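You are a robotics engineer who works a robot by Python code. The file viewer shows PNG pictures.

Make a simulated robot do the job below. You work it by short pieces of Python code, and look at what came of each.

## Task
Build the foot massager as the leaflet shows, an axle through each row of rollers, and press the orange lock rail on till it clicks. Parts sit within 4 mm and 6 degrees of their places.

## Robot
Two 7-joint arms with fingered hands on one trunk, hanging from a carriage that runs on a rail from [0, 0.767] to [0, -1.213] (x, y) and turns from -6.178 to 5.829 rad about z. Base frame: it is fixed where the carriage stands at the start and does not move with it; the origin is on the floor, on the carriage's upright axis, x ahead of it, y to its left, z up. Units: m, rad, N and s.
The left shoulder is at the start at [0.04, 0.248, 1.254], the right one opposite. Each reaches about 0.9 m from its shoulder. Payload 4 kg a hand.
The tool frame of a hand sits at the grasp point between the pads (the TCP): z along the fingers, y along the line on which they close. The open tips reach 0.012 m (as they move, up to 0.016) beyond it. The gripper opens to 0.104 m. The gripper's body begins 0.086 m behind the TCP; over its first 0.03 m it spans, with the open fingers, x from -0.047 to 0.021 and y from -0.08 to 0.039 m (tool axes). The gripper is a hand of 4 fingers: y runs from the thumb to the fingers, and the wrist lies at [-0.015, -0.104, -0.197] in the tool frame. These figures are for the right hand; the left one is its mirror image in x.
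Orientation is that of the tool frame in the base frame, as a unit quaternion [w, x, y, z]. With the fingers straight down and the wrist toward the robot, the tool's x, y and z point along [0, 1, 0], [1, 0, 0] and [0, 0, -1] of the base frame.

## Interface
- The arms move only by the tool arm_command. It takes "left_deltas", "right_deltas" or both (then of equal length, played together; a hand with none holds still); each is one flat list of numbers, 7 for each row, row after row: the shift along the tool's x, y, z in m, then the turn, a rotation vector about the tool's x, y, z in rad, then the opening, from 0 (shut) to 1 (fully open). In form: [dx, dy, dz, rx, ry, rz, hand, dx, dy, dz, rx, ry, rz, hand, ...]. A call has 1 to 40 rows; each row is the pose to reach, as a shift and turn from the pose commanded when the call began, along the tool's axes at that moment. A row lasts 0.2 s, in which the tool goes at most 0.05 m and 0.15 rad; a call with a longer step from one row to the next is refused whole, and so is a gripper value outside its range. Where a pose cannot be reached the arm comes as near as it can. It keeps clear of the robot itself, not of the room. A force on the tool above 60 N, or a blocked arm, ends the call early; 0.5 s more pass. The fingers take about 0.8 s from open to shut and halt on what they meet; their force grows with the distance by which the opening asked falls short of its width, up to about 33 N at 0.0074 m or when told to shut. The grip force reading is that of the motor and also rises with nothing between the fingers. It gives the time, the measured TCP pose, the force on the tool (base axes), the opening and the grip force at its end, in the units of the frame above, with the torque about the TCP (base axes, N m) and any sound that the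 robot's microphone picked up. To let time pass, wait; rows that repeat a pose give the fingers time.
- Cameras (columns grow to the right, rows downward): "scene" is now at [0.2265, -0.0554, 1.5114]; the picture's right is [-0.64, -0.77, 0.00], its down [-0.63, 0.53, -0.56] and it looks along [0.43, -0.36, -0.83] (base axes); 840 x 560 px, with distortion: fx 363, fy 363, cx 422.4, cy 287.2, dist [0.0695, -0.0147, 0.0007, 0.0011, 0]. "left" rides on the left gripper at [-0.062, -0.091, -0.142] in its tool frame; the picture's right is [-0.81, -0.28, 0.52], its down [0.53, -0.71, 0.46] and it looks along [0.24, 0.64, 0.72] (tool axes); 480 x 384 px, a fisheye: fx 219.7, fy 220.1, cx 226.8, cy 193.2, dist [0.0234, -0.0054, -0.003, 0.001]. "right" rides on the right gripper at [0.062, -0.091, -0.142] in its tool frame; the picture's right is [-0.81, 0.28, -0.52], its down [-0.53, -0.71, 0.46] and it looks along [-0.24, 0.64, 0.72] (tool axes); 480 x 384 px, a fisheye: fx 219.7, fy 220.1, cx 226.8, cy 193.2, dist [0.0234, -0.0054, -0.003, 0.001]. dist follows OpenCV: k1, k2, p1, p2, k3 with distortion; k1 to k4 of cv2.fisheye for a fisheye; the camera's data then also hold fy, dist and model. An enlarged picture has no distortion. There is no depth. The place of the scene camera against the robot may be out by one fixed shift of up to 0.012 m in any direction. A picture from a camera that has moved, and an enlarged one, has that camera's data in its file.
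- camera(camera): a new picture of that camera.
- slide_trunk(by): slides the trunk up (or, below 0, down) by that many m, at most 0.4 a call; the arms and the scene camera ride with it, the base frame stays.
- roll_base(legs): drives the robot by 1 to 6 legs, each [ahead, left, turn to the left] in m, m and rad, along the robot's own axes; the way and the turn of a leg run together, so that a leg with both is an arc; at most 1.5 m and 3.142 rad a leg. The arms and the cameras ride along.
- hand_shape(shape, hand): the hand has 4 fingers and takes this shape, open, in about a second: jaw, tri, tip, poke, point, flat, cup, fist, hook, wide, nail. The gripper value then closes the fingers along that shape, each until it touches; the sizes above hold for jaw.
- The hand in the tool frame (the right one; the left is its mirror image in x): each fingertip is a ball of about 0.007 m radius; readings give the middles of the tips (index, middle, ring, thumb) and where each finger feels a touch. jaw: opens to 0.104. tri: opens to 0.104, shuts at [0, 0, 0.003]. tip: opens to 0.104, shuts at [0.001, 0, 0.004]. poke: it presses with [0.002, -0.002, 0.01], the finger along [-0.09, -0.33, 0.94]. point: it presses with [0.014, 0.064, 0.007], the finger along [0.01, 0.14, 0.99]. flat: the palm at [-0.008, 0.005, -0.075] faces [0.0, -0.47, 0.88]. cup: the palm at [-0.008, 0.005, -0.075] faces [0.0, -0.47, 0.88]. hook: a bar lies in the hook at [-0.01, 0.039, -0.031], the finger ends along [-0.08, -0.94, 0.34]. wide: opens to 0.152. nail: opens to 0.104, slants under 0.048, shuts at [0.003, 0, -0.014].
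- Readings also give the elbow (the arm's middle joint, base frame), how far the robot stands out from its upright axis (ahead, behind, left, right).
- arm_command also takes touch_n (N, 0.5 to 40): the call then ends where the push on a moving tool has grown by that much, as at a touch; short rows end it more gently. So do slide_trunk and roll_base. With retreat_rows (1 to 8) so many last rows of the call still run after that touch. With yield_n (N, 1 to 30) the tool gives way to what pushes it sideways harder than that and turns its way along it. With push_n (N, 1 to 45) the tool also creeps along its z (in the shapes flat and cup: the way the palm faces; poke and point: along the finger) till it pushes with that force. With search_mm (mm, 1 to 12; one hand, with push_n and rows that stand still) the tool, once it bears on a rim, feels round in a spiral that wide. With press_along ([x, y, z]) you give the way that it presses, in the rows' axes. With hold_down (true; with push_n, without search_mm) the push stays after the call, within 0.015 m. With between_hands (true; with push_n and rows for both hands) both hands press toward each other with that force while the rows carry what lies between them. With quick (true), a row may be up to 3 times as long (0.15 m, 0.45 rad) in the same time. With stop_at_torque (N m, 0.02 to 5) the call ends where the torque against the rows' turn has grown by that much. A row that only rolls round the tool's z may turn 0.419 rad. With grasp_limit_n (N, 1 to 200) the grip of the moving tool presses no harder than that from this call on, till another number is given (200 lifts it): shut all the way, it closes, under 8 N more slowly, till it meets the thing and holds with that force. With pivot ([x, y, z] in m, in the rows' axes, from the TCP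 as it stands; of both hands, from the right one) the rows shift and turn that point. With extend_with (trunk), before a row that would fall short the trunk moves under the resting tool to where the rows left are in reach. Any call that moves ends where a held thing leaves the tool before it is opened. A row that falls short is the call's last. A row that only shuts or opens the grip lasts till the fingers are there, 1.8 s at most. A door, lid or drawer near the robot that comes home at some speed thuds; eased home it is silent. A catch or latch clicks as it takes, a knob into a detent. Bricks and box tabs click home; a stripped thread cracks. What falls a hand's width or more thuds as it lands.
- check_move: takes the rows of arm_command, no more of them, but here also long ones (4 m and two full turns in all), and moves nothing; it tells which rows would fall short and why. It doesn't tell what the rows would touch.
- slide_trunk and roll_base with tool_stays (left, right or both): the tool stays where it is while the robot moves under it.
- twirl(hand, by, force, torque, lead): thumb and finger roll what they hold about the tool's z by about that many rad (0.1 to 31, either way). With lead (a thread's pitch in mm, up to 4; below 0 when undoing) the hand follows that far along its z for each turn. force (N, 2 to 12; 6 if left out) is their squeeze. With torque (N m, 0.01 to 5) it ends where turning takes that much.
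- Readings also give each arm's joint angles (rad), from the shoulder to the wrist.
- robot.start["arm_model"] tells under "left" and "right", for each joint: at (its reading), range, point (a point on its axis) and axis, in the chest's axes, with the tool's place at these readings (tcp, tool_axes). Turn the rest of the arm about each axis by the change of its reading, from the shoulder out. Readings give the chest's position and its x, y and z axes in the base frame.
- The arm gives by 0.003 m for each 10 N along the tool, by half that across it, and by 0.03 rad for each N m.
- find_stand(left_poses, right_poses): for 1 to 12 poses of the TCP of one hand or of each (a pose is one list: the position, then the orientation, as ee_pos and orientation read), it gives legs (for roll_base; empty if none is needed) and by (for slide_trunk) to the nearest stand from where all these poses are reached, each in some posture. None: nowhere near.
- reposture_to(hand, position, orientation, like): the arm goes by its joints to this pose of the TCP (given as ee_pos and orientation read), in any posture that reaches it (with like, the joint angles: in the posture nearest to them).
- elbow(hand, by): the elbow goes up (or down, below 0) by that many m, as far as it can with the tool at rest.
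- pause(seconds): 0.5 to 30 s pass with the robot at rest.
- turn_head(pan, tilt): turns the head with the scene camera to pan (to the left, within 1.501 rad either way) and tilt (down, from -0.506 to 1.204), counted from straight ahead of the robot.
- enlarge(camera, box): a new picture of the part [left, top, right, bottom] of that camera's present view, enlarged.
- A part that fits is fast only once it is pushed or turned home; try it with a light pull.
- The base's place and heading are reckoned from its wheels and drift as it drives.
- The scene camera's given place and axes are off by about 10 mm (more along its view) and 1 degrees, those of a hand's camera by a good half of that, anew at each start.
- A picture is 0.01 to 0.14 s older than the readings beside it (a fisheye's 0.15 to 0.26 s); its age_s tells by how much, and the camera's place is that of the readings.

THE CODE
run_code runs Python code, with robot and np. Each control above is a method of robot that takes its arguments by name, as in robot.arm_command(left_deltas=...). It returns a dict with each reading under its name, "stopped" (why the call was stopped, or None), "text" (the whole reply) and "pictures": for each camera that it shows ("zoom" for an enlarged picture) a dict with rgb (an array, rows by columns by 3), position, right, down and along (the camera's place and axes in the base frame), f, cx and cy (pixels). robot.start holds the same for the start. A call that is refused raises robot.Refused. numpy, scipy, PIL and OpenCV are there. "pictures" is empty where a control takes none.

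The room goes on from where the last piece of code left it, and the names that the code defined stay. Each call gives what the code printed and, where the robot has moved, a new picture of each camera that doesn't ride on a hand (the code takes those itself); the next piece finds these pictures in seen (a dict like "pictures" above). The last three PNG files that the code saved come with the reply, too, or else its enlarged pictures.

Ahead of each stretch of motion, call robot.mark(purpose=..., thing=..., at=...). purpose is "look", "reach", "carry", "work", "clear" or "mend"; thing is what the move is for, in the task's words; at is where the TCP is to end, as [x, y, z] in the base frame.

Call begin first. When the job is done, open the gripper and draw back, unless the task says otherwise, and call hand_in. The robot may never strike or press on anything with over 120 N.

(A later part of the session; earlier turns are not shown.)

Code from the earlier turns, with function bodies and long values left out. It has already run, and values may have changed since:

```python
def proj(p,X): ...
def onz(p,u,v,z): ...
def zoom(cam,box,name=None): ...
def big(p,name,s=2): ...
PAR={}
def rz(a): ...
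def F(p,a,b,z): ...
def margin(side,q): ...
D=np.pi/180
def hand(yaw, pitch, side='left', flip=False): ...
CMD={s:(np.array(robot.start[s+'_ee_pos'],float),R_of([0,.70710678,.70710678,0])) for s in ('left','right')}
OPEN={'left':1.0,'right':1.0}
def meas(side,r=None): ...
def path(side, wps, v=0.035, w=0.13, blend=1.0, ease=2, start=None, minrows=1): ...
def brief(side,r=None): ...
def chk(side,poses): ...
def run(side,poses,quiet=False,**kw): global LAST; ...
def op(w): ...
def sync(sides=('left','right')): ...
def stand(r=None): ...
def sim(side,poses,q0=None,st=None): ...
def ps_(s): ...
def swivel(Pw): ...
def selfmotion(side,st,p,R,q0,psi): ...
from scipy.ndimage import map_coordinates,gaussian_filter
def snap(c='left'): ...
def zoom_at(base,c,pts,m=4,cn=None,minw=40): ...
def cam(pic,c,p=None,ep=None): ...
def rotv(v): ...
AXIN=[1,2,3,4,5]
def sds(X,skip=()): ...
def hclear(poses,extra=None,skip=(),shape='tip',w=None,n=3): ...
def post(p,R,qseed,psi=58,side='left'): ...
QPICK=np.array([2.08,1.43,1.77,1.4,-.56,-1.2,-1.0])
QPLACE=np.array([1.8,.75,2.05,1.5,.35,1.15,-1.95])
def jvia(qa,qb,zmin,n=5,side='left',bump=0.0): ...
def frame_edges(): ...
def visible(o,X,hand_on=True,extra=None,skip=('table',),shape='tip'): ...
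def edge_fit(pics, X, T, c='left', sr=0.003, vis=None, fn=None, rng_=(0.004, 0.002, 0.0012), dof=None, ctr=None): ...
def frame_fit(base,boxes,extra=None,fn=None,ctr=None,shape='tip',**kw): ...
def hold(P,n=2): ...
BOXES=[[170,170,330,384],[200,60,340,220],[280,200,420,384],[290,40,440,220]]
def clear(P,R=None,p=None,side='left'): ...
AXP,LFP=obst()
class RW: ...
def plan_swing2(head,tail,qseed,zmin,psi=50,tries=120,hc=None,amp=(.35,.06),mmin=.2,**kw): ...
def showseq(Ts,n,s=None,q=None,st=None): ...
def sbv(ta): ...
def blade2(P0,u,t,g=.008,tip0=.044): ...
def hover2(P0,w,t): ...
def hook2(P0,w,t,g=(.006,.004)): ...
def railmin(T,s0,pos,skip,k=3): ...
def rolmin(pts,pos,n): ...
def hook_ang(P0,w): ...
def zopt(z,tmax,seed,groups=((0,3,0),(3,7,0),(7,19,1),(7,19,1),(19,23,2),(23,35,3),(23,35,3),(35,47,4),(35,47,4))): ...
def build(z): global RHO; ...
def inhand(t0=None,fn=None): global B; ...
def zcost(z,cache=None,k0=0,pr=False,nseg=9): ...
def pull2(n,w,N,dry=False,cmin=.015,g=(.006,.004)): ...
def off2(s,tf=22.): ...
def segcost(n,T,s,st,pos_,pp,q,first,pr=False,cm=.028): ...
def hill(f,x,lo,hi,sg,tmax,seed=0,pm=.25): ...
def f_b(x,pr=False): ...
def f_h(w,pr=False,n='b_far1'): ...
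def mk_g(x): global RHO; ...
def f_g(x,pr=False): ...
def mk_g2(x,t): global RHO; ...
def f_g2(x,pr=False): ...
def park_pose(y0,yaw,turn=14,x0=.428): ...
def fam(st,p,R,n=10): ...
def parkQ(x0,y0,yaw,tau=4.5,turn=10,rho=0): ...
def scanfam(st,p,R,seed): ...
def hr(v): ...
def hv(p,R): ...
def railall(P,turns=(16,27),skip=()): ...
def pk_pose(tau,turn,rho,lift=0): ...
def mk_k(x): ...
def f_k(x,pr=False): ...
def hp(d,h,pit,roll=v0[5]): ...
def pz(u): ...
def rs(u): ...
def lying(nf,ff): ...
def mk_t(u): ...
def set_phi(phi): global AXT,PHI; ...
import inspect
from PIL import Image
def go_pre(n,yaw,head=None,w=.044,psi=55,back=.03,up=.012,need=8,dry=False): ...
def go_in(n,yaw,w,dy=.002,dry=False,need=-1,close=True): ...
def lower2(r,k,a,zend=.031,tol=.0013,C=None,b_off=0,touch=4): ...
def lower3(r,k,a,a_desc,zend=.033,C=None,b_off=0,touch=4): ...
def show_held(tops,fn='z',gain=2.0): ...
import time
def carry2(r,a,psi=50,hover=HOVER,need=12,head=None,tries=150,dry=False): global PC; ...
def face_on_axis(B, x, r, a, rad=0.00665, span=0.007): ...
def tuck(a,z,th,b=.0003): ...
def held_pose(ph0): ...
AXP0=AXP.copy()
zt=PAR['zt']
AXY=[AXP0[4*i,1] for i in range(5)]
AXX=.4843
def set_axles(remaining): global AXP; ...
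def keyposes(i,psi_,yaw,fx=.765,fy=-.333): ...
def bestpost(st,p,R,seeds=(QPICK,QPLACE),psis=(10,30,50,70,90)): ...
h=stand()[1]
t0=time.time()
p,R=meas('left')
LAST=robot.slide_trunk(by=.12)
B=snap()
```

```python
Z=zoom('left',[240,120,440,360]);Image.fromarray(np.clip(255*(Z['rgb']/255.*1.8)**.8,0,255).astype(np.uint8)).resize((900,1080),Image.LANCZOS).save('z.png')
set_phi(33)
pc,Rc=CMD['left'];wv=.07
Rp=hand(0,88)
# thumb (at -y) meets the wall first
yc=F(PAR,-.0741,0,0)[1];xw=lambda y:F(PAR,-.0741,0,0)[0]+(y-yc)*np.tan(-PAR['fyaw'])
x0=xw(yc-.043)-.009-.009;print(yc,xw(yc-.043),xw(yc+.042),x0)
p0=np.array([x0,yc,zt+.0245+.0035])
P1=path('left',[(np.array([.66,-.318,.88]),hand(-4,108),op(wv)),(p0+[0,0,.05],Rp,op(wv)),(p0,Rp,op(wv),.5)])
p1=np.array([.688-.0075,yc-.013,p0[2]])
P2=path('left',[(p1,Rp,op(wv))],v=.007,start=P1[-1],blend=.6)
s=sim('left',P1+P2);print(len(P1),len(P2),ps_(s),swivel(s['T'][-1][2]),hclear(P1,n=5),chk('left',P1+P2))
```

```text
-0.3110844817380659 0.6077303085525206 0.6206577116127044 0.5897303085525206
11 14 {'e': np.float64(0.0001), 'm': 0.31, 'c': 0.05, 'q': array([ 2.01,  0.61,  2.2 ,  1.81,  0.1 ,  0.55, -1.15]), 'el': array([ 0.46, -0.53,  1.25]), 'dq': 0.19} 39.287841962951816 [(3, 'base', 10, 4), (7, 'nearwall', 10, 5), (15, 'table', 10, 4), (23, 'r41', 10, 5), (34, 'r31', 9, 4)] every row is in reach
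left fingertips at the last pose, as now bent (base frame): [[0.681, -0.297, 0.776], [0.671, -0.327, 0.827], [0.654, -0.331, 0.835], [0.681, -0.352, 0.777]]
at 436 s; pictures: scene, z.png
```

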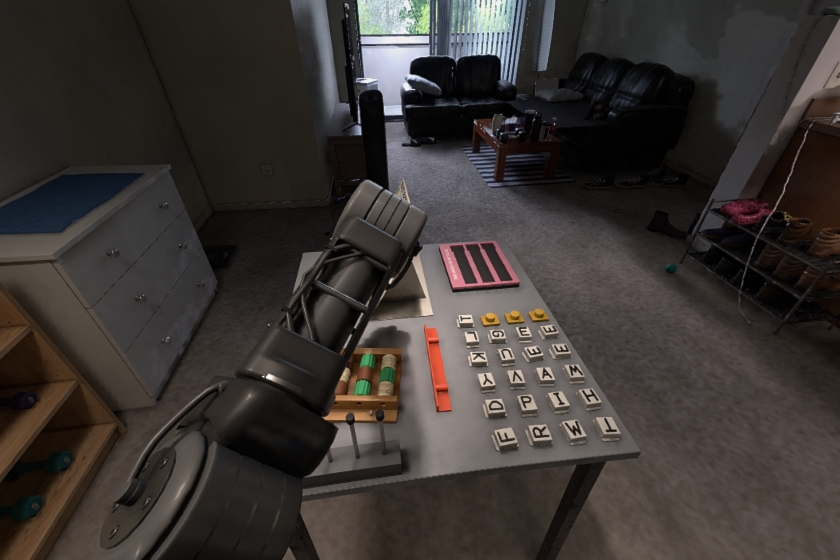

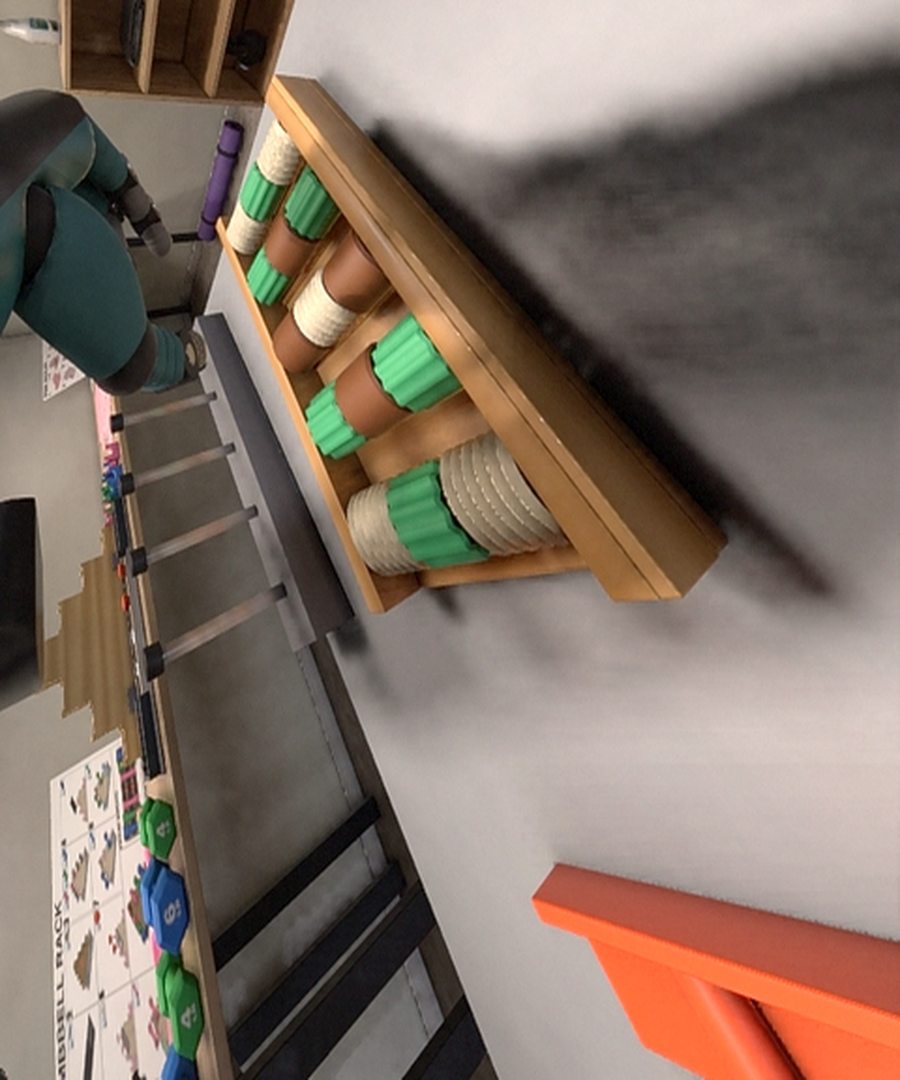

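```python
Rp=hand(0,82)
p0=np.array([x0,yc,zt+.0295])
P1=path('left',[(np.array([.66,-.318,.88]),hand(-4,106),op(wv)),(p0+[-.003,0,.05],Rp,op(wv)),(p0,Rp,op(wv),.5)])
p1=np.array([.688-.008,yc-.013,p0[2]])
P2=path('left',[(p1,Rp,op(wv))],v=.006,start=P1[-1],blend=.6)
s=sim('left',P1+P2);c=hclear(P1,n=3);t=chk('left',P1+P2).split('\n')[0];print(ps_(s),c,t)
if 'every' in t and c[0][0]>=4:
    robot.mark(purpose='reach',thing='frame',at=p0.tolist())
    if run('left',P1):
        robot.mark(purpose='work',thing='frame (slide it clear of the axle holder)',at=p1.tolist())
        ok=run('left',hold(P2,1),touch_n=16)
        big(snap(),'l')
```

```text
{'e': np.float64(0.0001), 'm': 0.28, 'c': 0.033, 'q': array([ 1.98,  0.54,  2.21,  1.88,  0.14,  0.44, -1.08]), 'el': array([ 0.44, -0.54,  1.25]), 'dq': 0.19} [(5, 'base', 11, 4), (8, 'nearwall', 11, 5), (17, 'table', 11, 4)] every row is in reach
t438.5 stop=None pos=[ 0.5878 -0.3125  0.7822] err=[-1.9 -1.4  1.9] rerr=[ 0.1  0.3 -0.2] F=[-0.1, 0.4, -1.4] w=0.0691 g=0.0 q=[2.011, 0.403, 2.278, 2.175, 0.197, 0.265, -1.051] el=[0.4061, -0.5634, 1.2622] chest=[-0.0007, -0.2642, 1.1572]
    ["left joints allow a turn about the tool's z of: [2.618, -4.363]"]
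t443.0 stop=None pos=[ 0.6769 -0.3245  0.7811] err=[-3.1 -0.4  0.8] rerr=[0.1 0.4 0.2] F=[-5.4, 0.9, 2.1] w=0.0726 g=9.1 q=[1.976, 0.541, 2.211, 1.878, 0.152, 0.447, -1.091] el=[0.4436, -0.5452, 1.2481] chest=[-0.0013, -0.2641, 1.1572]
    ['left_touch: [[-0.0021, 0.0454, 0.0109], -, -, [-0.0051, -0.046, 0.0095]]', "left joints allow a turn about the tool's z of: [3.665, -4.538]"]
at 443 s; pictures: scene, l.png
```

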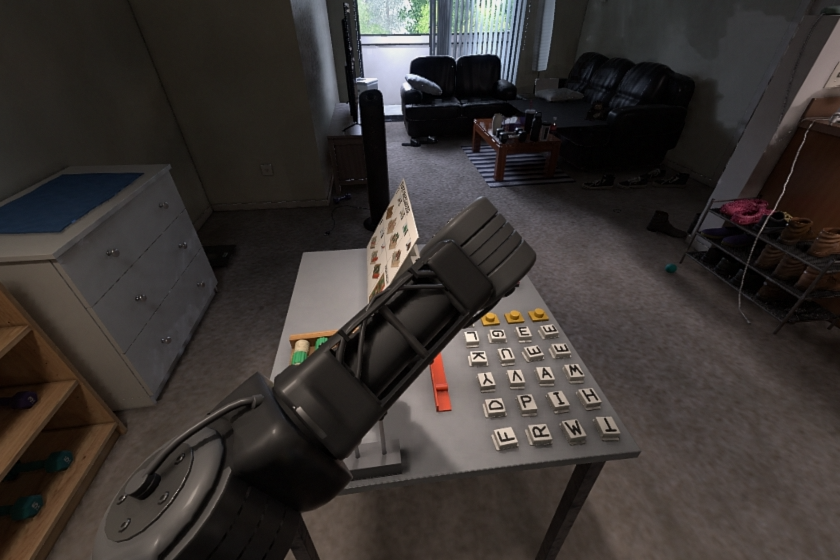

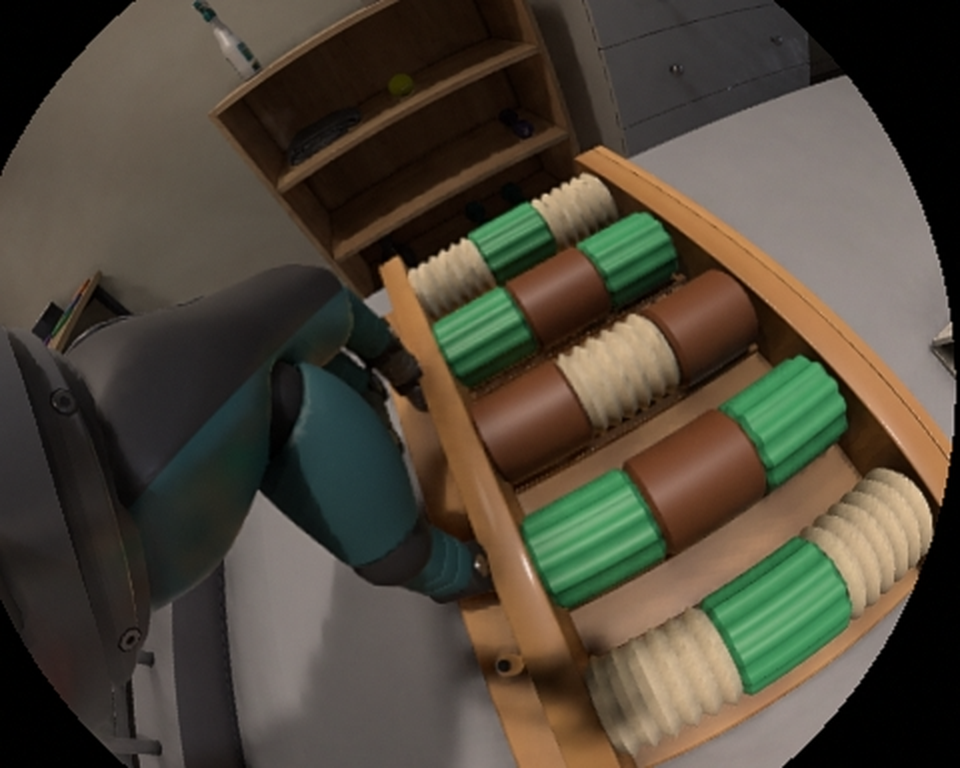

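```python
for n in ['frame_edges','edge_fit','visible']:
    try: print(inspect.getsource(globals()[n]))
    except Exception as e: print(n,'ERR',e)
print(LAST['left_fingertips'])
FRAME0=(PAR['fx'],PAR['fy'],PAR['fyaw'])
B=snap();cq=cam(B,'left')
# corners seen in the picture (full-size pixels)
for nm,uv,z in (('far wall top, +y end inner',(579/2,158/2),zt+.0437),('near wall top +y end outer',(381/2,263/2),zt+.0437),('pin top',(505/2,664/2),zt+.0225)):
    print(nm,onz(cq,np.array([uv]),z).round(4))
```

```text
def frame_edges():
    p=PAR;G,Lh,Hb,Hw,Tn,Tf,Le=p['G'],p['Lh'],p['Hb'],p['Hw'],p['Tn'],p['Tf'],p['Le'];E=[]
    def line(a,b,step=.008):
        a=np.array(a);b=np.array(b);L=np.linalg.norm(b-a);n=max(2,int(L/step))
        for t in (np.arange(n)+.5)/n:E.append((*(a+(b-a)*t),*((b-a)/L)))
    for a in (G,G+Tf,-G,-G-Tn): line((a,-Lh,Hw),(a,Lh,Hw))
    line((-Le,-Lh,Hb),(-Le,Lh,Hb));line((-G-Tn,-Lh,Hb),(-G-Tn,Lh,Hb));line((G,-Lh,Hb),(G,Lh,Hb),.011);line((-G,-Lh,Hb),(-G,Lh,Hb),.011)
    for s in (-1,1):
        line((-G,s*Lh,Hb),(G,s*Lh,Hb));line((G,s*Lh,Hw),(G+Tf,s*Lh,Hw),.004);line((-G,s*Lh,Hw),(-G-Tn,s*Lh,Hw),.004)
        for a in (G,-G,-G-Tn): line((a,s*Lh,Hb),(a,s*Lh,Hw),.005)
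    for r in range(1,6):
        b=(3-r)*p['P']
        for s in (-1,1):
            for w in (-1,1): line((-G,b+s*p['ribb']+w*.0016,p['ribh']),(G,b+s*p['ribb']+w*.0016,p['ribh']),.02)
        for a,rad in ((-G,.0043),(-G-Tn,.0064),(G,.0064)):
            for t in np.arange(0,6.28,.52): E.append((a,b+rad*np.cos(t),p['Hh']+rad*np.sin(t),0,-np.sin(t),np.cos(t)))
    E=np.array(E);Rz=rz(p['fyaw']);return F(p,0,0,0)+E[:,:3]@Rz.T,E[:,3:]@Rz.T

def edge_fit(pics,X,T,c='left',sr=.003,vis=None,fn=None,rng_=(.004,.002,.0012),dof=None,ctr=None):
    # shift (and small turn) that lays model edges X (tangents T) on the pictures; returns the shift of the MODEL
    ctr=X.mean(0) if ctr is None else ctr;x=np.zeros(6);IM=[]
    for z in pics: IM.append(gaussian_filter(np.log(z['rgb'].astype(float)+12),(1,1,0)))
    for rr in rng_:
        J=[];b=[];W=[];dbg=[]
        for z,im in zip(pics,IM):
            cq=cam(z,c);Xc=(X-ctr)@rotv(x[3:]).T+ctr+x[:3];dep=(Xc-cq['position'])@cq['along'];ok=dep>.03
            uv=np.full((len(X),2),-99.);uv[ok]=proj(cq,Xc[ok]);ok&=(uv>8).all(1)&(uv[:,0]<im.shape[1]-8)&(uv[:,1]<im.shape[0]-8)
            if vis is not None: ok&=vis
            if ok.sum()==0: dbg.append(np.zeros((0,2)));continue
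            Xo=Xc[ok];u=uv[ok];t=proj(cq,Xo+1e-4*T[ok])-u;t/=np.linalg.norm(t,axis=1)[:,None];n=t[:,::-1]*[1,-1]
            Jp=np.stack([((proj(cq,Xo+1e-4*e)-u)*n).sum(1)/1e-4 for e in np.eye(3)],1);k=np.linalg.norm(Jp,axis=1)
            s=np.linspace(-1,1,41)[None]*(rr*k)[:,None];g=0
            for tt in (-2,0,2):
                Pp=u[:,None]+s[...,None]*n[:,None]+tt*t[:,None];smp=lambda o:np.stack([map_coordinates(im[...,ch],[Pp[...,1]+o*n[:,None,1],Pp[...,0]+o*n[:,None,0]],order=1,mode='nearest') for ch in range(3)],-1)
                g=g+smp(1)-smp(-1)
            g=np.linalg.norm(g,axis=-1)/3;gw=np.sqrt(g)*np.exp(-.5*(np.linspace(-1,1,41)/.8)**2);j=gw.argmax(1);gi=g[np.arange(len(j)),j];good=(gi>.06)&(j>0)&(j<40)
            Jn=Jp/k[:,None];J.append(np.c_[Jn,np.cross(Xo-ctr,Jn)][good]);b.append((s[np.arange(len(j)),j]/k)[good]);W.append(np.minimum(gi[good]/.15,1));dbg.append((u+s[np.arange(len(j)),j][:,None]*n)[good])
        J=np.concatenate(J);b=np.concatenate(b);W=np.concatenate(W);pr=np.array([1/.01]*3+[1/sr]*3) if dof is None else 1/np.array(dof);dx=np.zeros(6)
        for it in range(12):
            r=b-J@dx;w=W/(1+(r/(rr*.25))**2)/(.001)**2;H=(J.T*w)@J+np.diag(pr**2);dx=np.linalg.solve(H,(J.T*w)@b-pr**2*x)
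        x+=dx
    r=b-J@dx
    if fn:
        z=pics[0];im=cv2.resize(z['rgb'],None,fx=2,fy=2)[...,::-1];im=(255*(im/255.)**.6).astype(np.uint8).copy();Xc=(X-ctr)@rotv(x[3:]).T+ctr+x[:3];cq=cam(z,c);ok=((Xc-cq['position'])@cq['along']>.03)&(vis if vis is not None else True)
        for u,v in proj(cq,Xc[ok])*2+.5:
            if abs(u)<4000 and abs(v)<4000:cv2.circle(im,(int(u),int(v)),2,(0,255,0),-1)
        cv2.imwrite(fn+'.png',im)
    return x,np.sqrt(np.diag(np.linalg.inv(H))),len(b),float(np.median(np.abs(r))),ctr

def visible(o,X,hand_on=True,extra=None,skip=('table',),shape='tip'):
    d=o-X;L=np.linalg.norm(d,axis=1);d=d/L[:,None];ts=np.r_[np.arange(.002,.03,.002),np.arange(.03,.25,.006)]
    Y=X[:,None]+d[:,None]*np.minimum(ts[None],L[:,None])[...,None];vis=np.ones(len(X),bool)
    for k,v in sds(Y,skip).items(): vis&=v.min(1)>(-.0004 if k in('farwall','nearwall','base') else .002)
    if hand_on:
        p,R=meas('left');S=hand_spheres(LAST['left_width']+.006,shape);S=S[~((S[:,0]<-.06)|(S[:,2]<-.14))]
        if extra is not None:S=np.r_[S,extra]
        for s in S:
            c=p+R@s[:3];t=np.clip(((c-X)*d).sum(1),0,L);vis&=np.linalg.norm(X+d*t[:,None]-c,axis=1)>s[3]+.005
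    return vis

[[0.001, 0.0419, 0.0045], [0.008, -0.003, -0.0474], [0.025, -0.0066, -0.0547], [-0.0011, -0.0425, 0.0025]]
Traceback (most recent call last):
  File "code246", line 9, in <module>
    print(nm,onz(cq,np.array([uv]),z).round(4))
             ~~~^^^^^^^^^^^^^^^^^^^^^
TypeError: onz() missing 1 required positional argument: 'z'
at 443 s; pictures: none, as the robot has not moved
```

```python
FRAME0=(.6875,-.3222,-.1509)
def frame_update(boxes,rng_=(.004,.002,.0012),extra=None,fn=None,commit=True,sr=.003,shape='tip'):
    B=snap();pics=[zoom('left',b) for b in boxes];X,T=frame_edges();vis=visible(cam(B,'left')['position'],X,extra=extra,shape=shape);c0=F(PAR,0,0,.03)
    x,sd,n,med,ctr=edge_fit(pics,X,T,vis=vis,fn=fn,ctr=c0,rng_=rng_,dof=[.01,.01,.002,sr,sr,.05])
    print('shift',(x[:3]*1000).round(1),'turn',(x[3:]/D).round(2),'sd',(sd[:3]*1000).round(1),n,'pts, med',round(med*1000,2))
    if commit: PAR['fx']+=x[0];PAR['fy']+=x[1];PAR['fyaw']+=x[5];print('frame',round(PAR['fx'],4),round(PAR['fy'],4),round(PAR['fyaw']/D,2))
    return x
PAR['fx']=.6769+.0055+.0741;PAR['fy']=-.320;PAR['fyaw']=0.
BX2=[[170,50,480,384],[170,60,330,230],[300,60,480,260],[200,220,380,384]]
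for it in range(3): x=frame_update(BX2,rng_=(.008,.005,.003,.0015) if it<2 else (.002,.0012),fn='z')
```

```text
shift [-0.9  0.2 -0.4] turn [ 0.07 -0.03  1.83] sd [0.1 0.2 0.1] 387 pts, med 0.07
frame 0.7556 -0.3198 1.83
shift [-0.   0.  -0.5] turn [ 0.07 -0.06  0.03] sd [0.1 0.1 0.1] 392 pts, med 0.07
frame 0.7556 -0.3198 1.87
shift [ 0.   0.1 -0.3] turn [ 0.04 -0.04 -0.  ] sd [0.1 0.1 0.1] 391 pts, med 0.04
frame 0.7556 -0.3197 1.86
at 443 s; pictures: z.png
```

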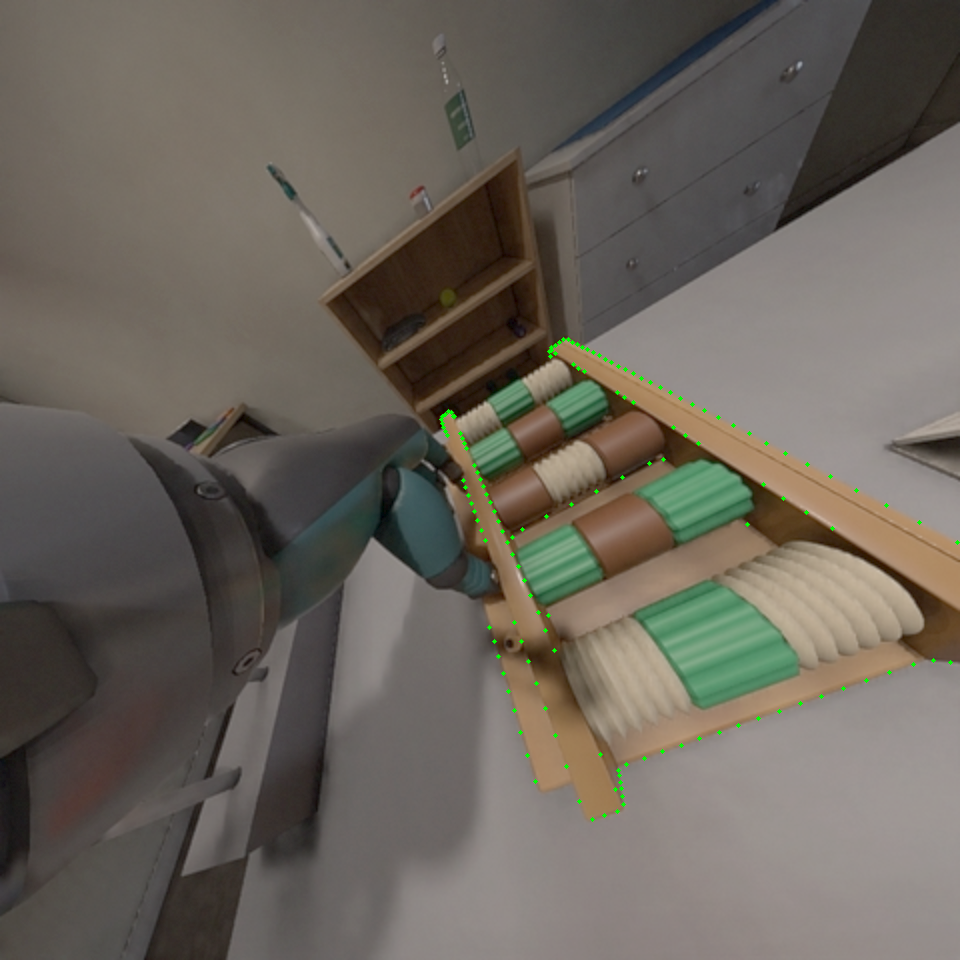

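```python
pc,Rc=CMD['left']
R2=rz(-1.5*D)@Rc
P2=path('left',[(pc+[.012,-.001,0],R2,op(wv))],v=.005,blend=.6)
robot.mark(purpose='work',thing='frame (slide it clear of the axle holder)',at=P2[-1][0].tolist())
ok=run('left',hold(P2,1),touch_n=14)
PAR['fx']+=.012;PAR['fy']-=.002;PAR['fyaw']-=1*D
for it in range(3): x=frame_update(BX2,rng_=(.008,.005,.003,.0015) if it<2 else (.002,.0012))
S=snap('scene');zoom('scene',[290,380,430,500],'s');
```

```text
t444.5 stop=None pos=[ 0.6907 -0.3269  0.7808] err=[-1.3 -1.8  0.5] rerr=[0.2 0.5 0.6] F=[-4.1, -0.5, 0.6] w=0.0636 g=0.8 q=[1.969, 0.557, 2.208, 1.841, 0.14, 0.456, -1.107] el=[0.4482, -0.5421, 1.243] chest=[-0.0013, -0.2643, 1.1572]
    ['left_touch: [[-0.0016, 0.0415, 0.0106], -, -, [-0.0044, -0.04, 0.0033]]', "left joints allow a turn about the tool's z of: [3.665, -4.538]"]
shift [-0.3  3.3  1.9] turn [ 0.07 -0.07 -0.34] sd [0.1 0.1 0.1] 389 pts, med 0.07
frame 0.7673 -0.3185 0.53
shift [-0.   0.   1.9] turn [ 0.07 -0.08  0.  ] sd [0.1 0.1 0.1] 394 pts, med 0.07
frame 0.7673 -0.3184 0.53
shift [-0.  -0.1  1. ] turn [-0.02 -0.05  0.  ] sd [0.1 0.1 0.1] 395 pts, med 0.06
frame 0.7673 -0.3186 0.53
at 444 s; pictures: scene, s.png
```

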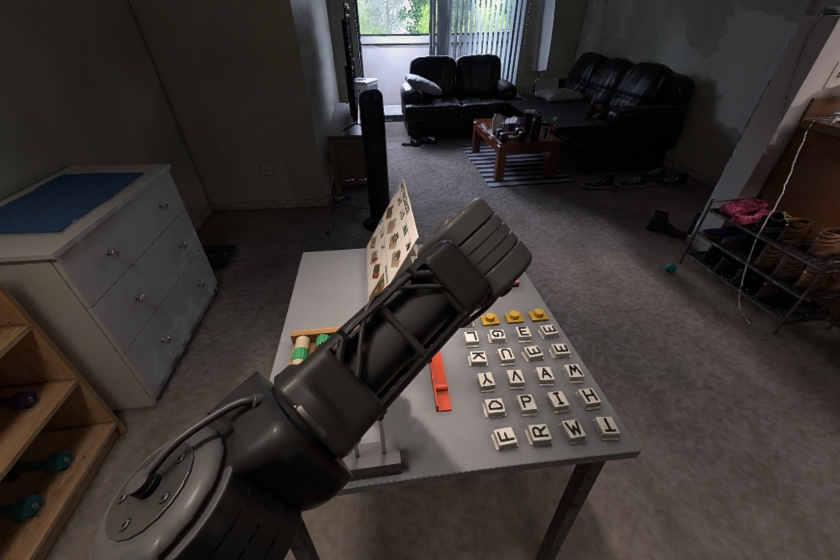

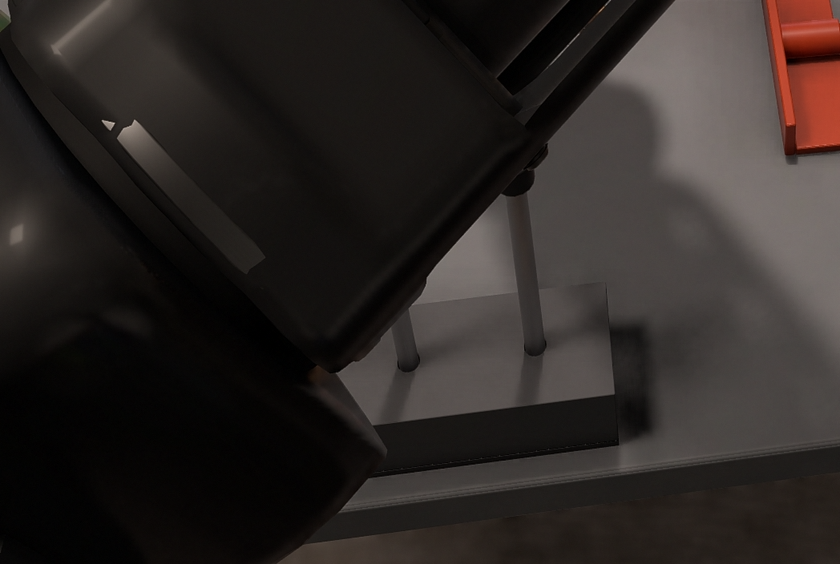

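```python
print(list(sds(np.array([[.5,-.3,.9]]),()).keys()),AXIN)
PSI_A=65;UA=np.array([-np.sin(PSI_A*D),0,np.cos(PSI_A*D)])   # toward the tip, tool axes
PIN=np.array([0,-.001,.0035]);ZG=zt+.094
def axle_pose(i,yaw=0,xy=None):
    R=hand(yaw,90+PSI_A);X=np.array([*(xy if xy is not None else (AXX,AXY[i])),ZG]);return X-R@PIN,R
QAX=np.array([1.8,.45,2.3,1.65,.42,1.65,-1.95]);QINS=np.array([1.8,.1,2.35,2.0,.3,.4,-.7])
pc,Rc=CMD['left'];wA=.034
pk,Rk=axle_pose(4)
head=[(pc+[-.008,0,.004],Rc,None,.4),(pc+[-.015,0,.035],Rc,op(.05))]
tail=[(pk-.05*Rk[:,2],Rk,op(wA)),(pk-.022*Rk[:,2],Rk,op(wA),.6)]
P=plan_swing2(head,tail,QAX,zt+.07,psi=50,tries=60,hc=(15,4,2,{}))
print(hclear(P[2:],n=5),chk('left',P));print(hclear([(pk,Rk,op(wA))],n=5))
```

```text
['table', 'farwall', 'nearwall', 'base', 'holder', 'ax1', 'ax2', 'ax3', 'ax4', 'ax5', 'leaflet', 'letters', 'lstand', 'rail', 'r32', 'r53', 'r51', 'r13', 'r11', 'r52', 'r41', 'r21', 'r12', 'r43', 'r23', 'r31', 'r42', 'r22', 'r33'] [1, 2, 3, 4, 5]
plan 3.69 [ 0.12  1.    0.26 -0.99  0.41  0.15  0.11  0.3  -0.53 -0.48] 20 rows psi 26 {'e': np.float64(0.0001), 'm': 0.16, 'c': 0.105, 'q': array([ 2.02,  0.69,  2.41,  1.56,  0.1 ,  1.62, -1.69]), 'el': array([ 0.48, -0.52,  1.24]), 'dq': 0.13}
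[(13, 'ax5', 17, 4), (16, 'nearwall', 0, 4), (21, 'ax4', 17, 0), (30, 'r41', 0, 4), (31, 'r31', 0, 0)] every row is in reach
left fingertips at the last pose, as now bent (base frame): [[0.504, -0.373, 0.857], [0.549, -0.414, 0.887], [0.55, -0.418, 0.905], [0.505, -0.451, 0.857]]
[(6, 'ax5', 0, 4), (11, 'ax4', 0, 1), (45, 'holder', 0, 4), (56, 'ax3', 0, 2), (57, 'rail', 0, 13)]
at 444 s; pictures: scene
```

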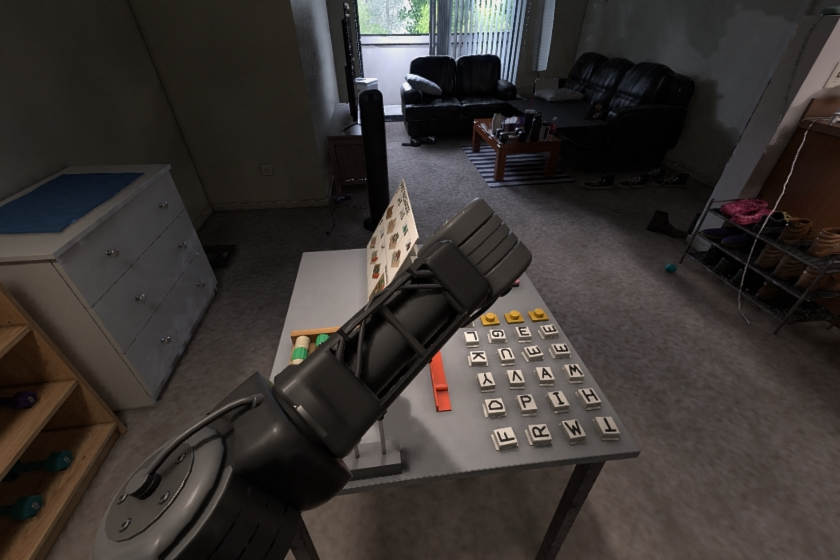

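```python
LT=.089   # pinch to tip, first guess
def ins_pose(r,gap,Tip=None,Udir=None,tilt=0):
    # pose with the axle's tip 'gap' before the wall's outer face
    U=UA if Udir is None else Udir;T=PIN+LT*U if Tip is None else Tip
    R0=hand(PAR['fyaw']/D,PSI_A);want=rz(PAR['fyaw'])@np.array([np.cos(tilt*D),0,-np.sin(tilt*D)]);u=R0@U;ax=np.cross(u,want);R=rotv(ax/max(np.linalg.norm(ax),1e-9)*np.arcsin(min(1,np.linalg.norm(ax))))@R0
    X=F(PAR,-PAR['G']-PAR['Tn']-gap,(3-r)*PAR['P'],PAR['Hh']);return X-R@T,R
def cycle_sim(i,q0,verbose=True):
    pk,Rk=axle_pose(i);ps,Rs=ins_pose(i+1,.006);pe,Re=ins_pose(i+1,-.06)
    set_axles(list(range(i)))
    Pa=path('left',[(pk,Rk,0.1),(pk+[0,0,.055],Rk,0.1)],start=(pk-.022*Rk[:,2],Rk,.1));qa=sim('left',Pa,q0=q0)['T'][-1][0]
    qb=post(ps+[0,0,.05],Rs,QINS,50);V=jvia(qa,qb,zt+.12)
    Pb=path('left',V+[(ps+[0,0,.05],Rs),(ps,Rs),(pe,Re)],start=Pa[-1]);s=sim('left',Pa+Pb,q0=q0)
    if verbose:
        for t in s['T'][::3]+[s['T'][-1]]: print(t[0].round(2),round(t[1],4),round(margin('left',t[0]),2),round(swivel(t[2])))
    set_axles(range(5));return s
s0=sim('left',P);s=cycle_sim(4,s0['T'][-1][0])
P_b=plan_swing2(head,tail,QAX,zt+.07,psi=55,tries=200,hc=(15,4,2,{}),amp=(.6,.09))
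print(hclear(P_b[2:],n=3))
s=cycle_sim(4,sim('left',P_b)['T'][-1][0])
```

```text
[ 2.03  0.67  2.41  1.59  0.1   1.61 -1.68] 0.0002 0.15 25
[ 2.16  0.58  2.31  1.71  0.09  1.63 -1.7 ] 0.0 0.25 25
[ 2.18  0.42  2.24  1.82  0.12  1.47 -1.57] 0.0 0.32 31
[ 2.17  0.23  2.19  1.95  0.18  1.24 -1.4 ] 0.0 0.38 38
[ 2.1   0.08  2.18  2.06  0.26  0.97 -1.21] 0.0 0.39 45
[ 1.98 -0.04  2.22  2.14  0.4   0.65 -1.  ] 0.0 0.34 51
[ 1.81 -0.04  2.31  2.1   0.52  0.42 -0.85] 0.0 0.26 55
[ 1.74  0.11  2.26  1.91  0.49  0.45 -0.89] 0.0 0.31 57
[ 1.74  0.11  2.26  1.91  0.49  0.45 -0.89] 0.0 0.31 57
plan 3.13 [ 0.32  0.86 -0.73 -1.    0.12 -0.66 -0.14 -0.82 -0.82  0.06] 28 rows psi 37 {'e': np.float64(0.0001), 'm': 0.2, 'c': 0.039, 'q': array([ 1.9 ,  0.58,  2.35,  1.56,  0.23,  1.65, -1.82]), 'el': array([ 0.45, -0.54,  1.22]), 'dq': 0.15}
[(13, 'ax5', 25, 4), (17, 'nearwall', 0, 0), (21, 'ax4', 25, 0)]
[ 1.91  0.57  2.35  1.59  0.24  1.63 -1.82] 0.0002 0.21 36
[ 2.03  0.48  2.26  1.71  0.21  1.65 -1.84] 0.0 0.31 36
[ 2.04  0.33  2.19  1.82  0.25  1.49 -1.72] 0.0 0.38 42
[ 2.02  0.14  2.12  1.95  0.31  1.27 -1.55] 0.0 0.44 49
[ 1.96 -0.01  2.11  2.06  0.43  1.01 -1.37] 0.0 0.39 55
[ 1.87 -0.12  2.15  2.14  0.6   0.71 -1.18] 0.0 0.29 60
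[ 1.73 -0.12  2.25  2.1   0.76  0.49 -1.04] 0.0 0.29 62
[ 1.65  0.05  2.19  1.91  0.73  0.51 -1.07] 0.0 0.37 65
[ 1.65  0.05  2.19  1.91  0.73  0.51 -1.07] 0.0 0.37 65
at 444 s; pictures: none, as the robot has not moved
```

```python
robot.mark(purpose='reach',thing='axle',at=pk.tolist())
ok=run('left',hold(P,1))
B=snap();big(B,'l')
p,R=meas('left')
Z=zoom_at(B,'left',np.array([[AXX,AXY[4],zt+.035],[AXX,AXY[4],zt+.10],[AXX,AXY[4]-.01,zt+.035]]),m=10);Image.fromarray(np.clip(255*(Z['rgb']/255.*2)**.8,0,255).astype(np.uint8)).resize((900,900),Image.LANCZOS).save('z.png')
print(Z['rgb'].shape,Z['f'])
```

```text
!! ended short stopped in row 4 (left hand): the held thing left the tool; the commanded pose is now the measured one [172.5  84.6 -48.4]
t445.7 stop=stopped in row 4 (left hand): the held thing left the tool; the commanded pose is now the measured one pos=[ 0.6799 -0.3264  0.8072] err=[0. 0. 0.] rerr=[0. 0. 0.] F=[-0.2, 0.3, -0.6] w=0.0482 g=0.0 q=[2.028, 0.494, 2.159, 1.918, 0.119, 0.456, -1.133] el=[0.4318, -0.5457, 1.2625] chest=[-0.0007, -0.2642, 1.1572]
    ["left joints allow a turn about the tool's z of: [3.491, -4.538]", 'stopped in row 4 (left hand): the held thing left the tool; the commanded pose is now the measured one']
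(480, 480, 3) 332.7
at 446 s; pictures: scene, l.png, z.png
```

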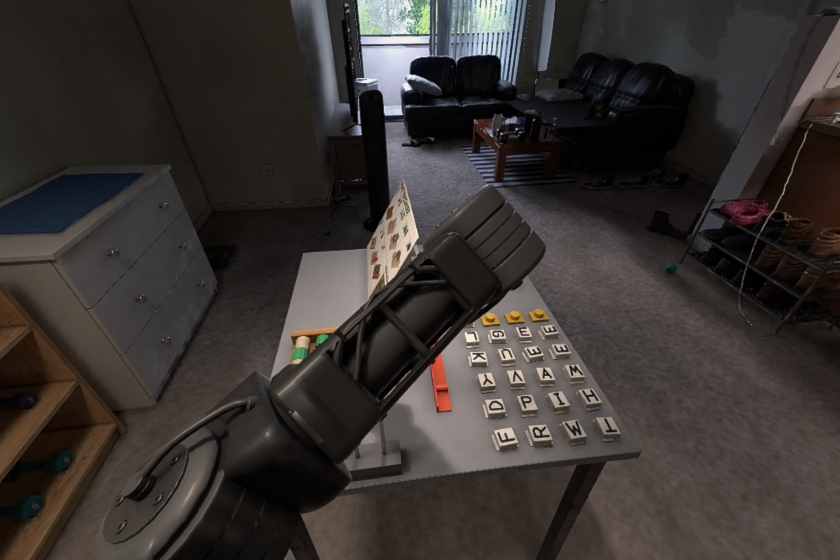

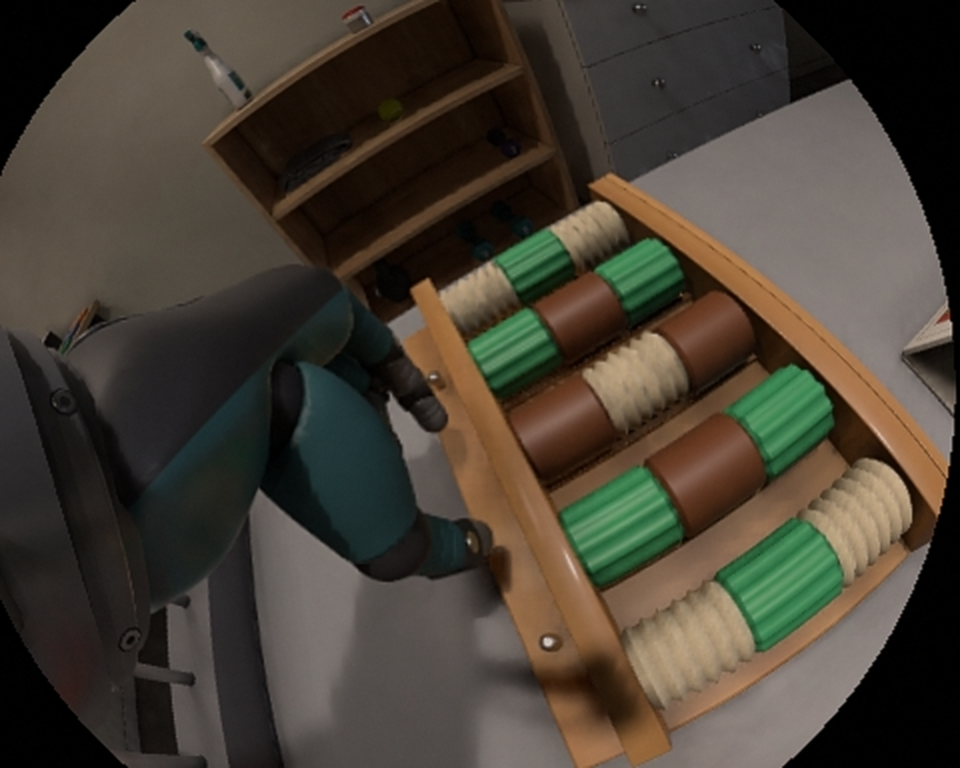

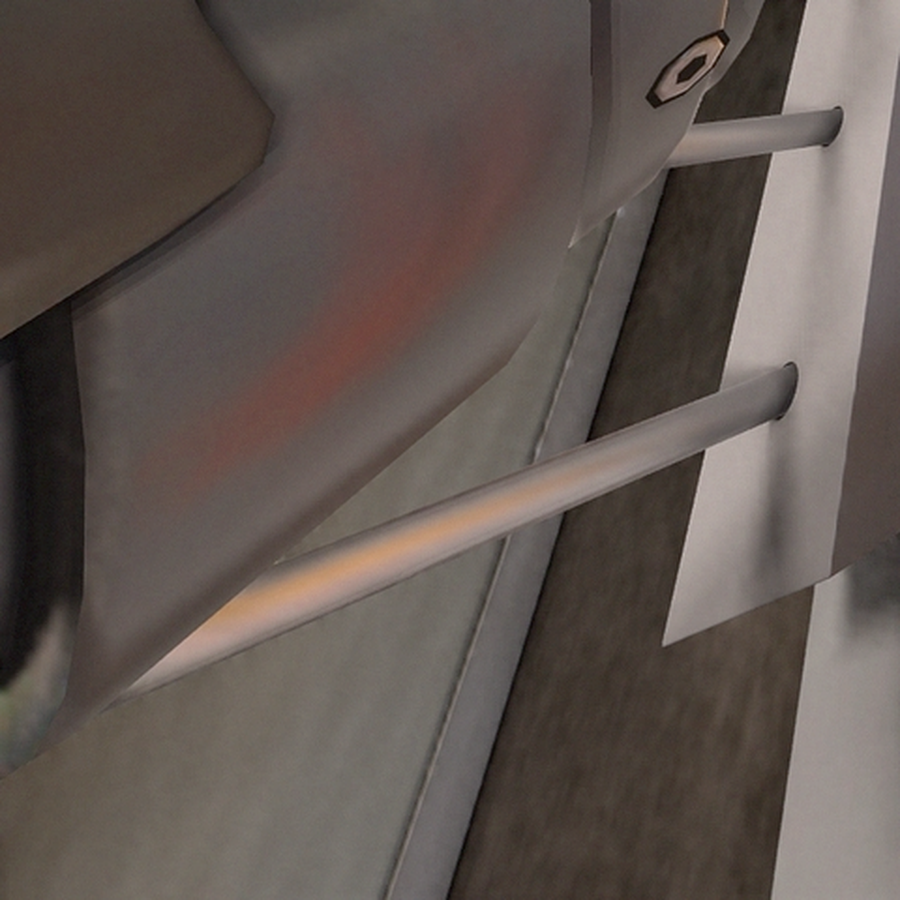

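```python
OPEN['left']=op(.048)
for it in range(2): x=frame_update(BX2,rng_=(.003,.0015))
pc,Rc=CMD['left']
head=[(pc+[-.01,0,.012],Rc,op(.044))]
P=plan_swing2(head,tail,QAX,zt+.07,psi=35,tries=60,hc=(15,1,2,{}))
c=hclear(P,n=3);t=chk('left',P).split('\n')[0];print(c,t)
if 'every' in t and c[0][0]>8:
    ok=run('left',hold(P,1))
    B=snap();big(B,'l')
    Z=zoom_at(B,'left',np.array([[AXX,AXY[4],zt+.035],[AXX,AXY[4],zt+.10],[AXX,AXY[4]-.01,zt+.035]]),m=10);Image.fromarray(np.clip(255*(Z['rgb']/255.*2)**.8,0,255).astype(np.uint8)).resize((900,900),Image.LANCZOS).save('z.png')
```

```text
shift [ 0.7 -0.5  0.3] turn [ 0.12  0.1  -0.04] sd [0.1 0.1 0.2] 514 pts, med 0.19
frame 0.768 -0.3191 0.49
shift [ 0.5 -0.4  0.9] turn [-0.06 -0.04 -0.07] sd [0.1 0.1 0.1] 531 pts, med 0.11
frame 0.7684 -0.3194 0.43
plan 2.34 [-0.22  0.86  0.22 -0.95 -0.19 -0.73 -0.29  0.44 -0.17 -0.52] 17 rows psi 24 {'e': np.float64(0.0001), 'm': 0.15, 'c': 0.111, 'q': array([ 2.04,  0.7 ,  2.42,  1.56,  0.08,  1.62, -1.67]), 'el': array([ 0.48, -0.51,  1.24]), 'dq': 0.14}
[(13, 'ax5', 16, 4), (18, 'nearwall', 0, 4), (21, 'ax4', 16, 0)] every row is in reach
t449.6 stop=None pos=[ 0.5075 -0.4095  0.8548] err=[ 0.1  1.5 -0.8] rerr=[-0.2  0.1 -0. ] F=[0.7, 0.1, -0.6] w=0.0326 g=0.2 q=[2.028, 0.698, 2.416, 1.557, 0.087, 1.621, -1.681] el=[0.4828, -0.5158, 1.239] chest=[-0.0006, -0.2642, 1.1572]
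    ["left joints allow a turn about the tool's z of: [1.571, -0.524]"]
at 450 s; pictures: scene, l.png, z.png
```

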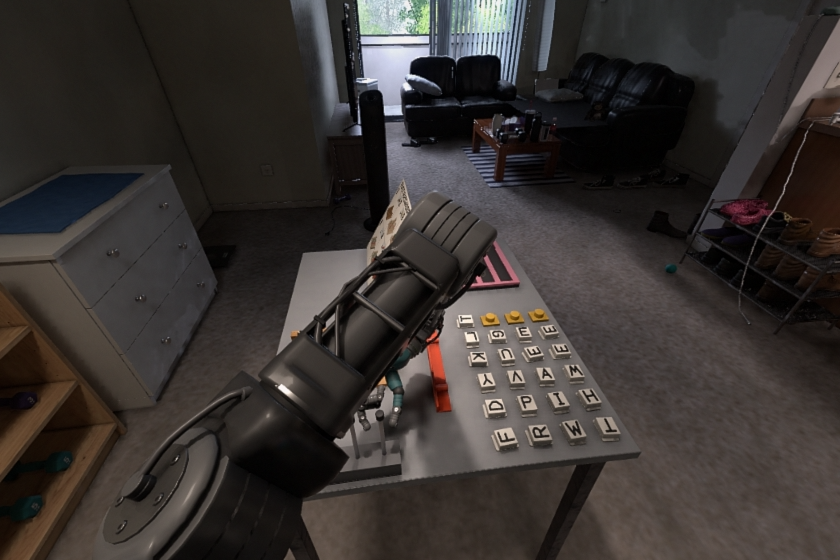

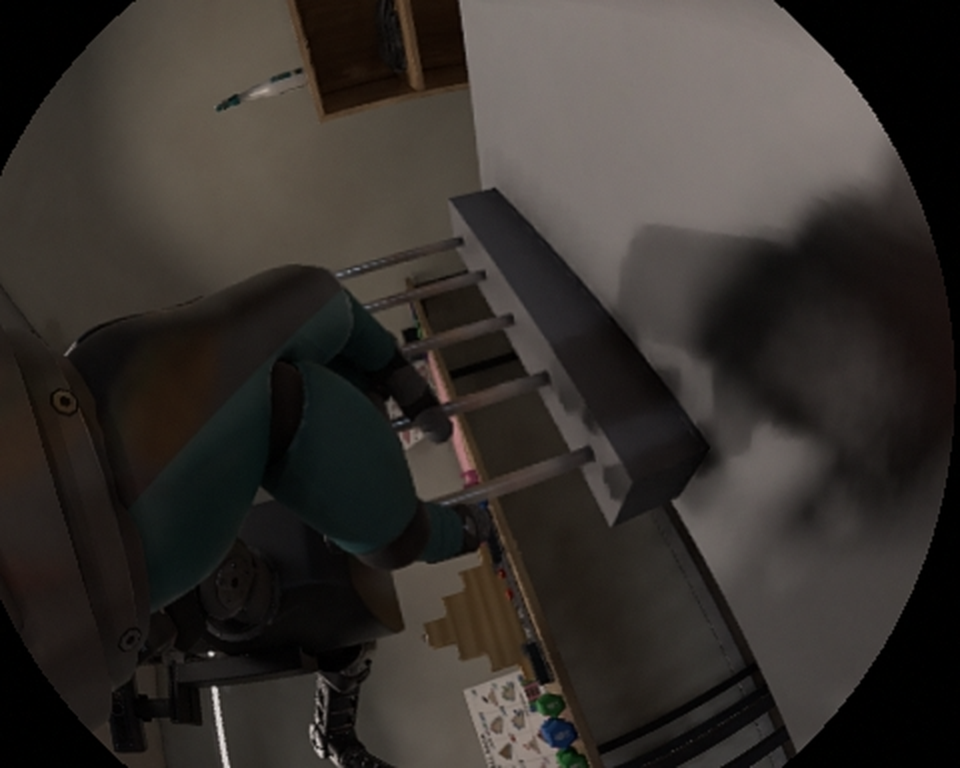

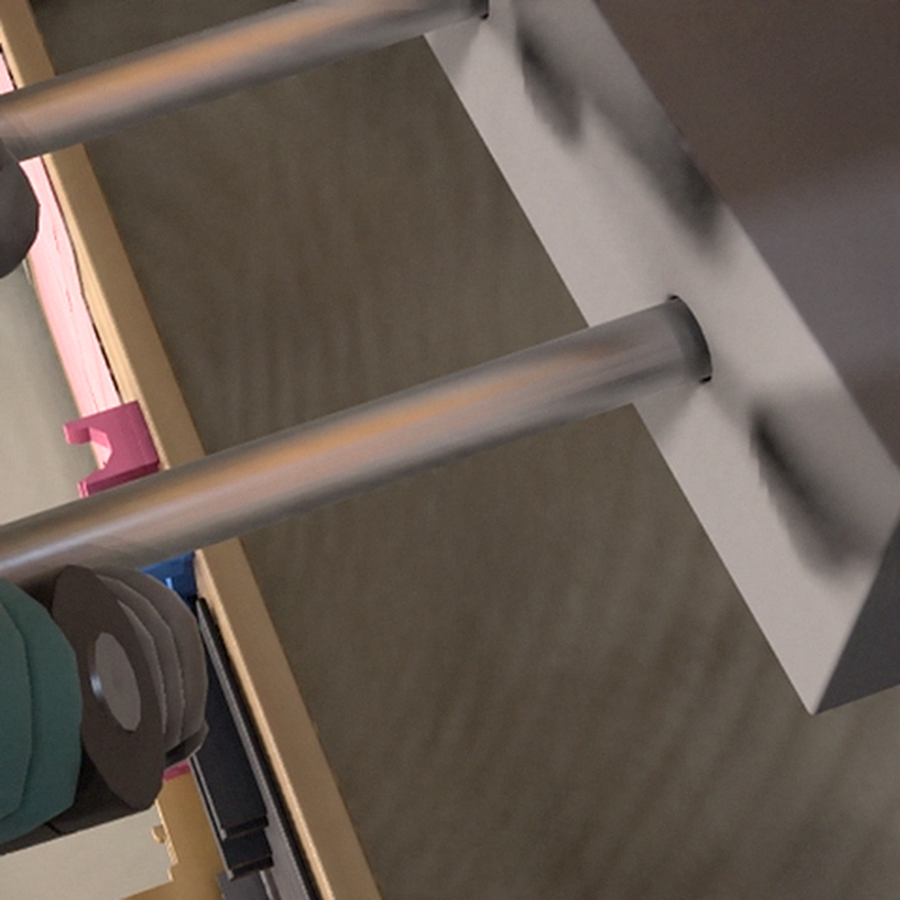

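```python
def holder_edges():
    p=PAR;L,W,H=p['hL'],p['hW'],p['hH'];E=[]
    def line(a,b,step=.008):
        a=np.array(a);b=np.array(b);l=np.linalg.norm(b-a);n=max(2,int(l/step))
        for t in (np.arange(n)+.5)/n:E.append((*(a+(b-a)*t),*((b-a)/l)))
    line((W,-L,H),(W,L,H));line((-W,-L,H),(-W,L,H));line((W,-L,0),(W,L,0))
    for s in (-1,1): line((-W,s*L,H),(W,s*L,H),.004);line((W,s*L,0),(W,s*L,H),.004)
    line((-W,-L,0),(W,-L,0),.004);line((-W,-L,0),(-W,-L,H),.004)
    E=np.array(E);return E[:,:3]+[p['hx'],p['hy'],zt],E[:,3:]
def holder_fit(B,fn=None):
    X,T=holder_edges();uv=proj(cam(B,'left'),X);ok=(uv[:,0]>0)&(uv[:,0]<480)&(uv[:,1]>0)&(uv[:,1]<384);lo=uv[ok].min(0)-8;hi=uv[ok].max(0)+8
    lo=np.maximum(lo,0);hi=np.minimum(hi,[480,384]);m=(lo+hi)/2
    pics=[zoom('left',[*lo,*hi]),zoom('left',[lo[0],lo[1],hi[0],m[1]+10]),zoom('left',[lo[0],m[1]-10,hi[0],hi[1]])]
    vis=visible(cam(B,'left')['position'],X,skip=('table','holder'))
    x,sd,n,med,ctr=edge_fit(pics,X,T,vis=vis,fn=fn,ctr=meas('left')[0],rng_=(.005,.003,.0015,.001),dof=[.01,.01,.003,.003,.003,.01])
    print('holder seen at',(x[:3]*1000).round(1),'turn',(x[3:]/D).round(2),'sd',(sd[:3]*1000).round(1),n,round(med*1000,2));return x,ctr
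def shaft_profile(z,X0,u,ss,rad=.004,half=.009):
    # samples across the shaft; returns image strips and the across direction
    cq=cam(z,'left');o=cq['position'];out=[]
    ts=np.linspace(-half,half,181)
    for s in ss:
        X=X0+s*u;v=X-o;v-=u*(v@u);n=np.cross(u,v);n/=np.linalg.norm(n)
        uv=proj(cq,X+ts[:,None]*n);out.append(np.stack([map_coordinates(z['rgb'][...,c].astype(float),[uv[:,1],uv[:,0]],order=1,mode='nearest') for c in range(3)],-1))
    return np.array(out),ts,n
B=snap();x,ctr=holder_fit(B,fn='z')
Xa=np.array([AXX,AXY[4],zt+.04]);Xa=(Xa-ctr)@rotv(x[3:]).T+ctr+x[:3];print(Xa)
Z=zoom_at(B,'left',np.array([Xa,Xa+[0,0,.06],Xa+[0,-.01,0]]),m=10)
st,ts,n=shaft_profile(Z,Xa,np.array([0,0,1.]),np.arange(-.004,.06,.0002))
im=np.clip(255*(st/255.*2)**.8,0,255).astype(np.uint8);im[::10,[50,130]]=(255,0,0);Image.fromarray(im).resize((543,960),Image.NEAREST).save('s.png');print(n)
```

```text
holder seen at [-0.7  0.4 -1.6] turn [ 0.14 -0.04 -0.13] sd [0.6 0.2 0.3] 314 0.06
[ 0.48362898 -0.41147298  0.78913615]
[-0.43690293 -0.89950866  0.        ]
at 450 s; pictures: z.png, s.png
```

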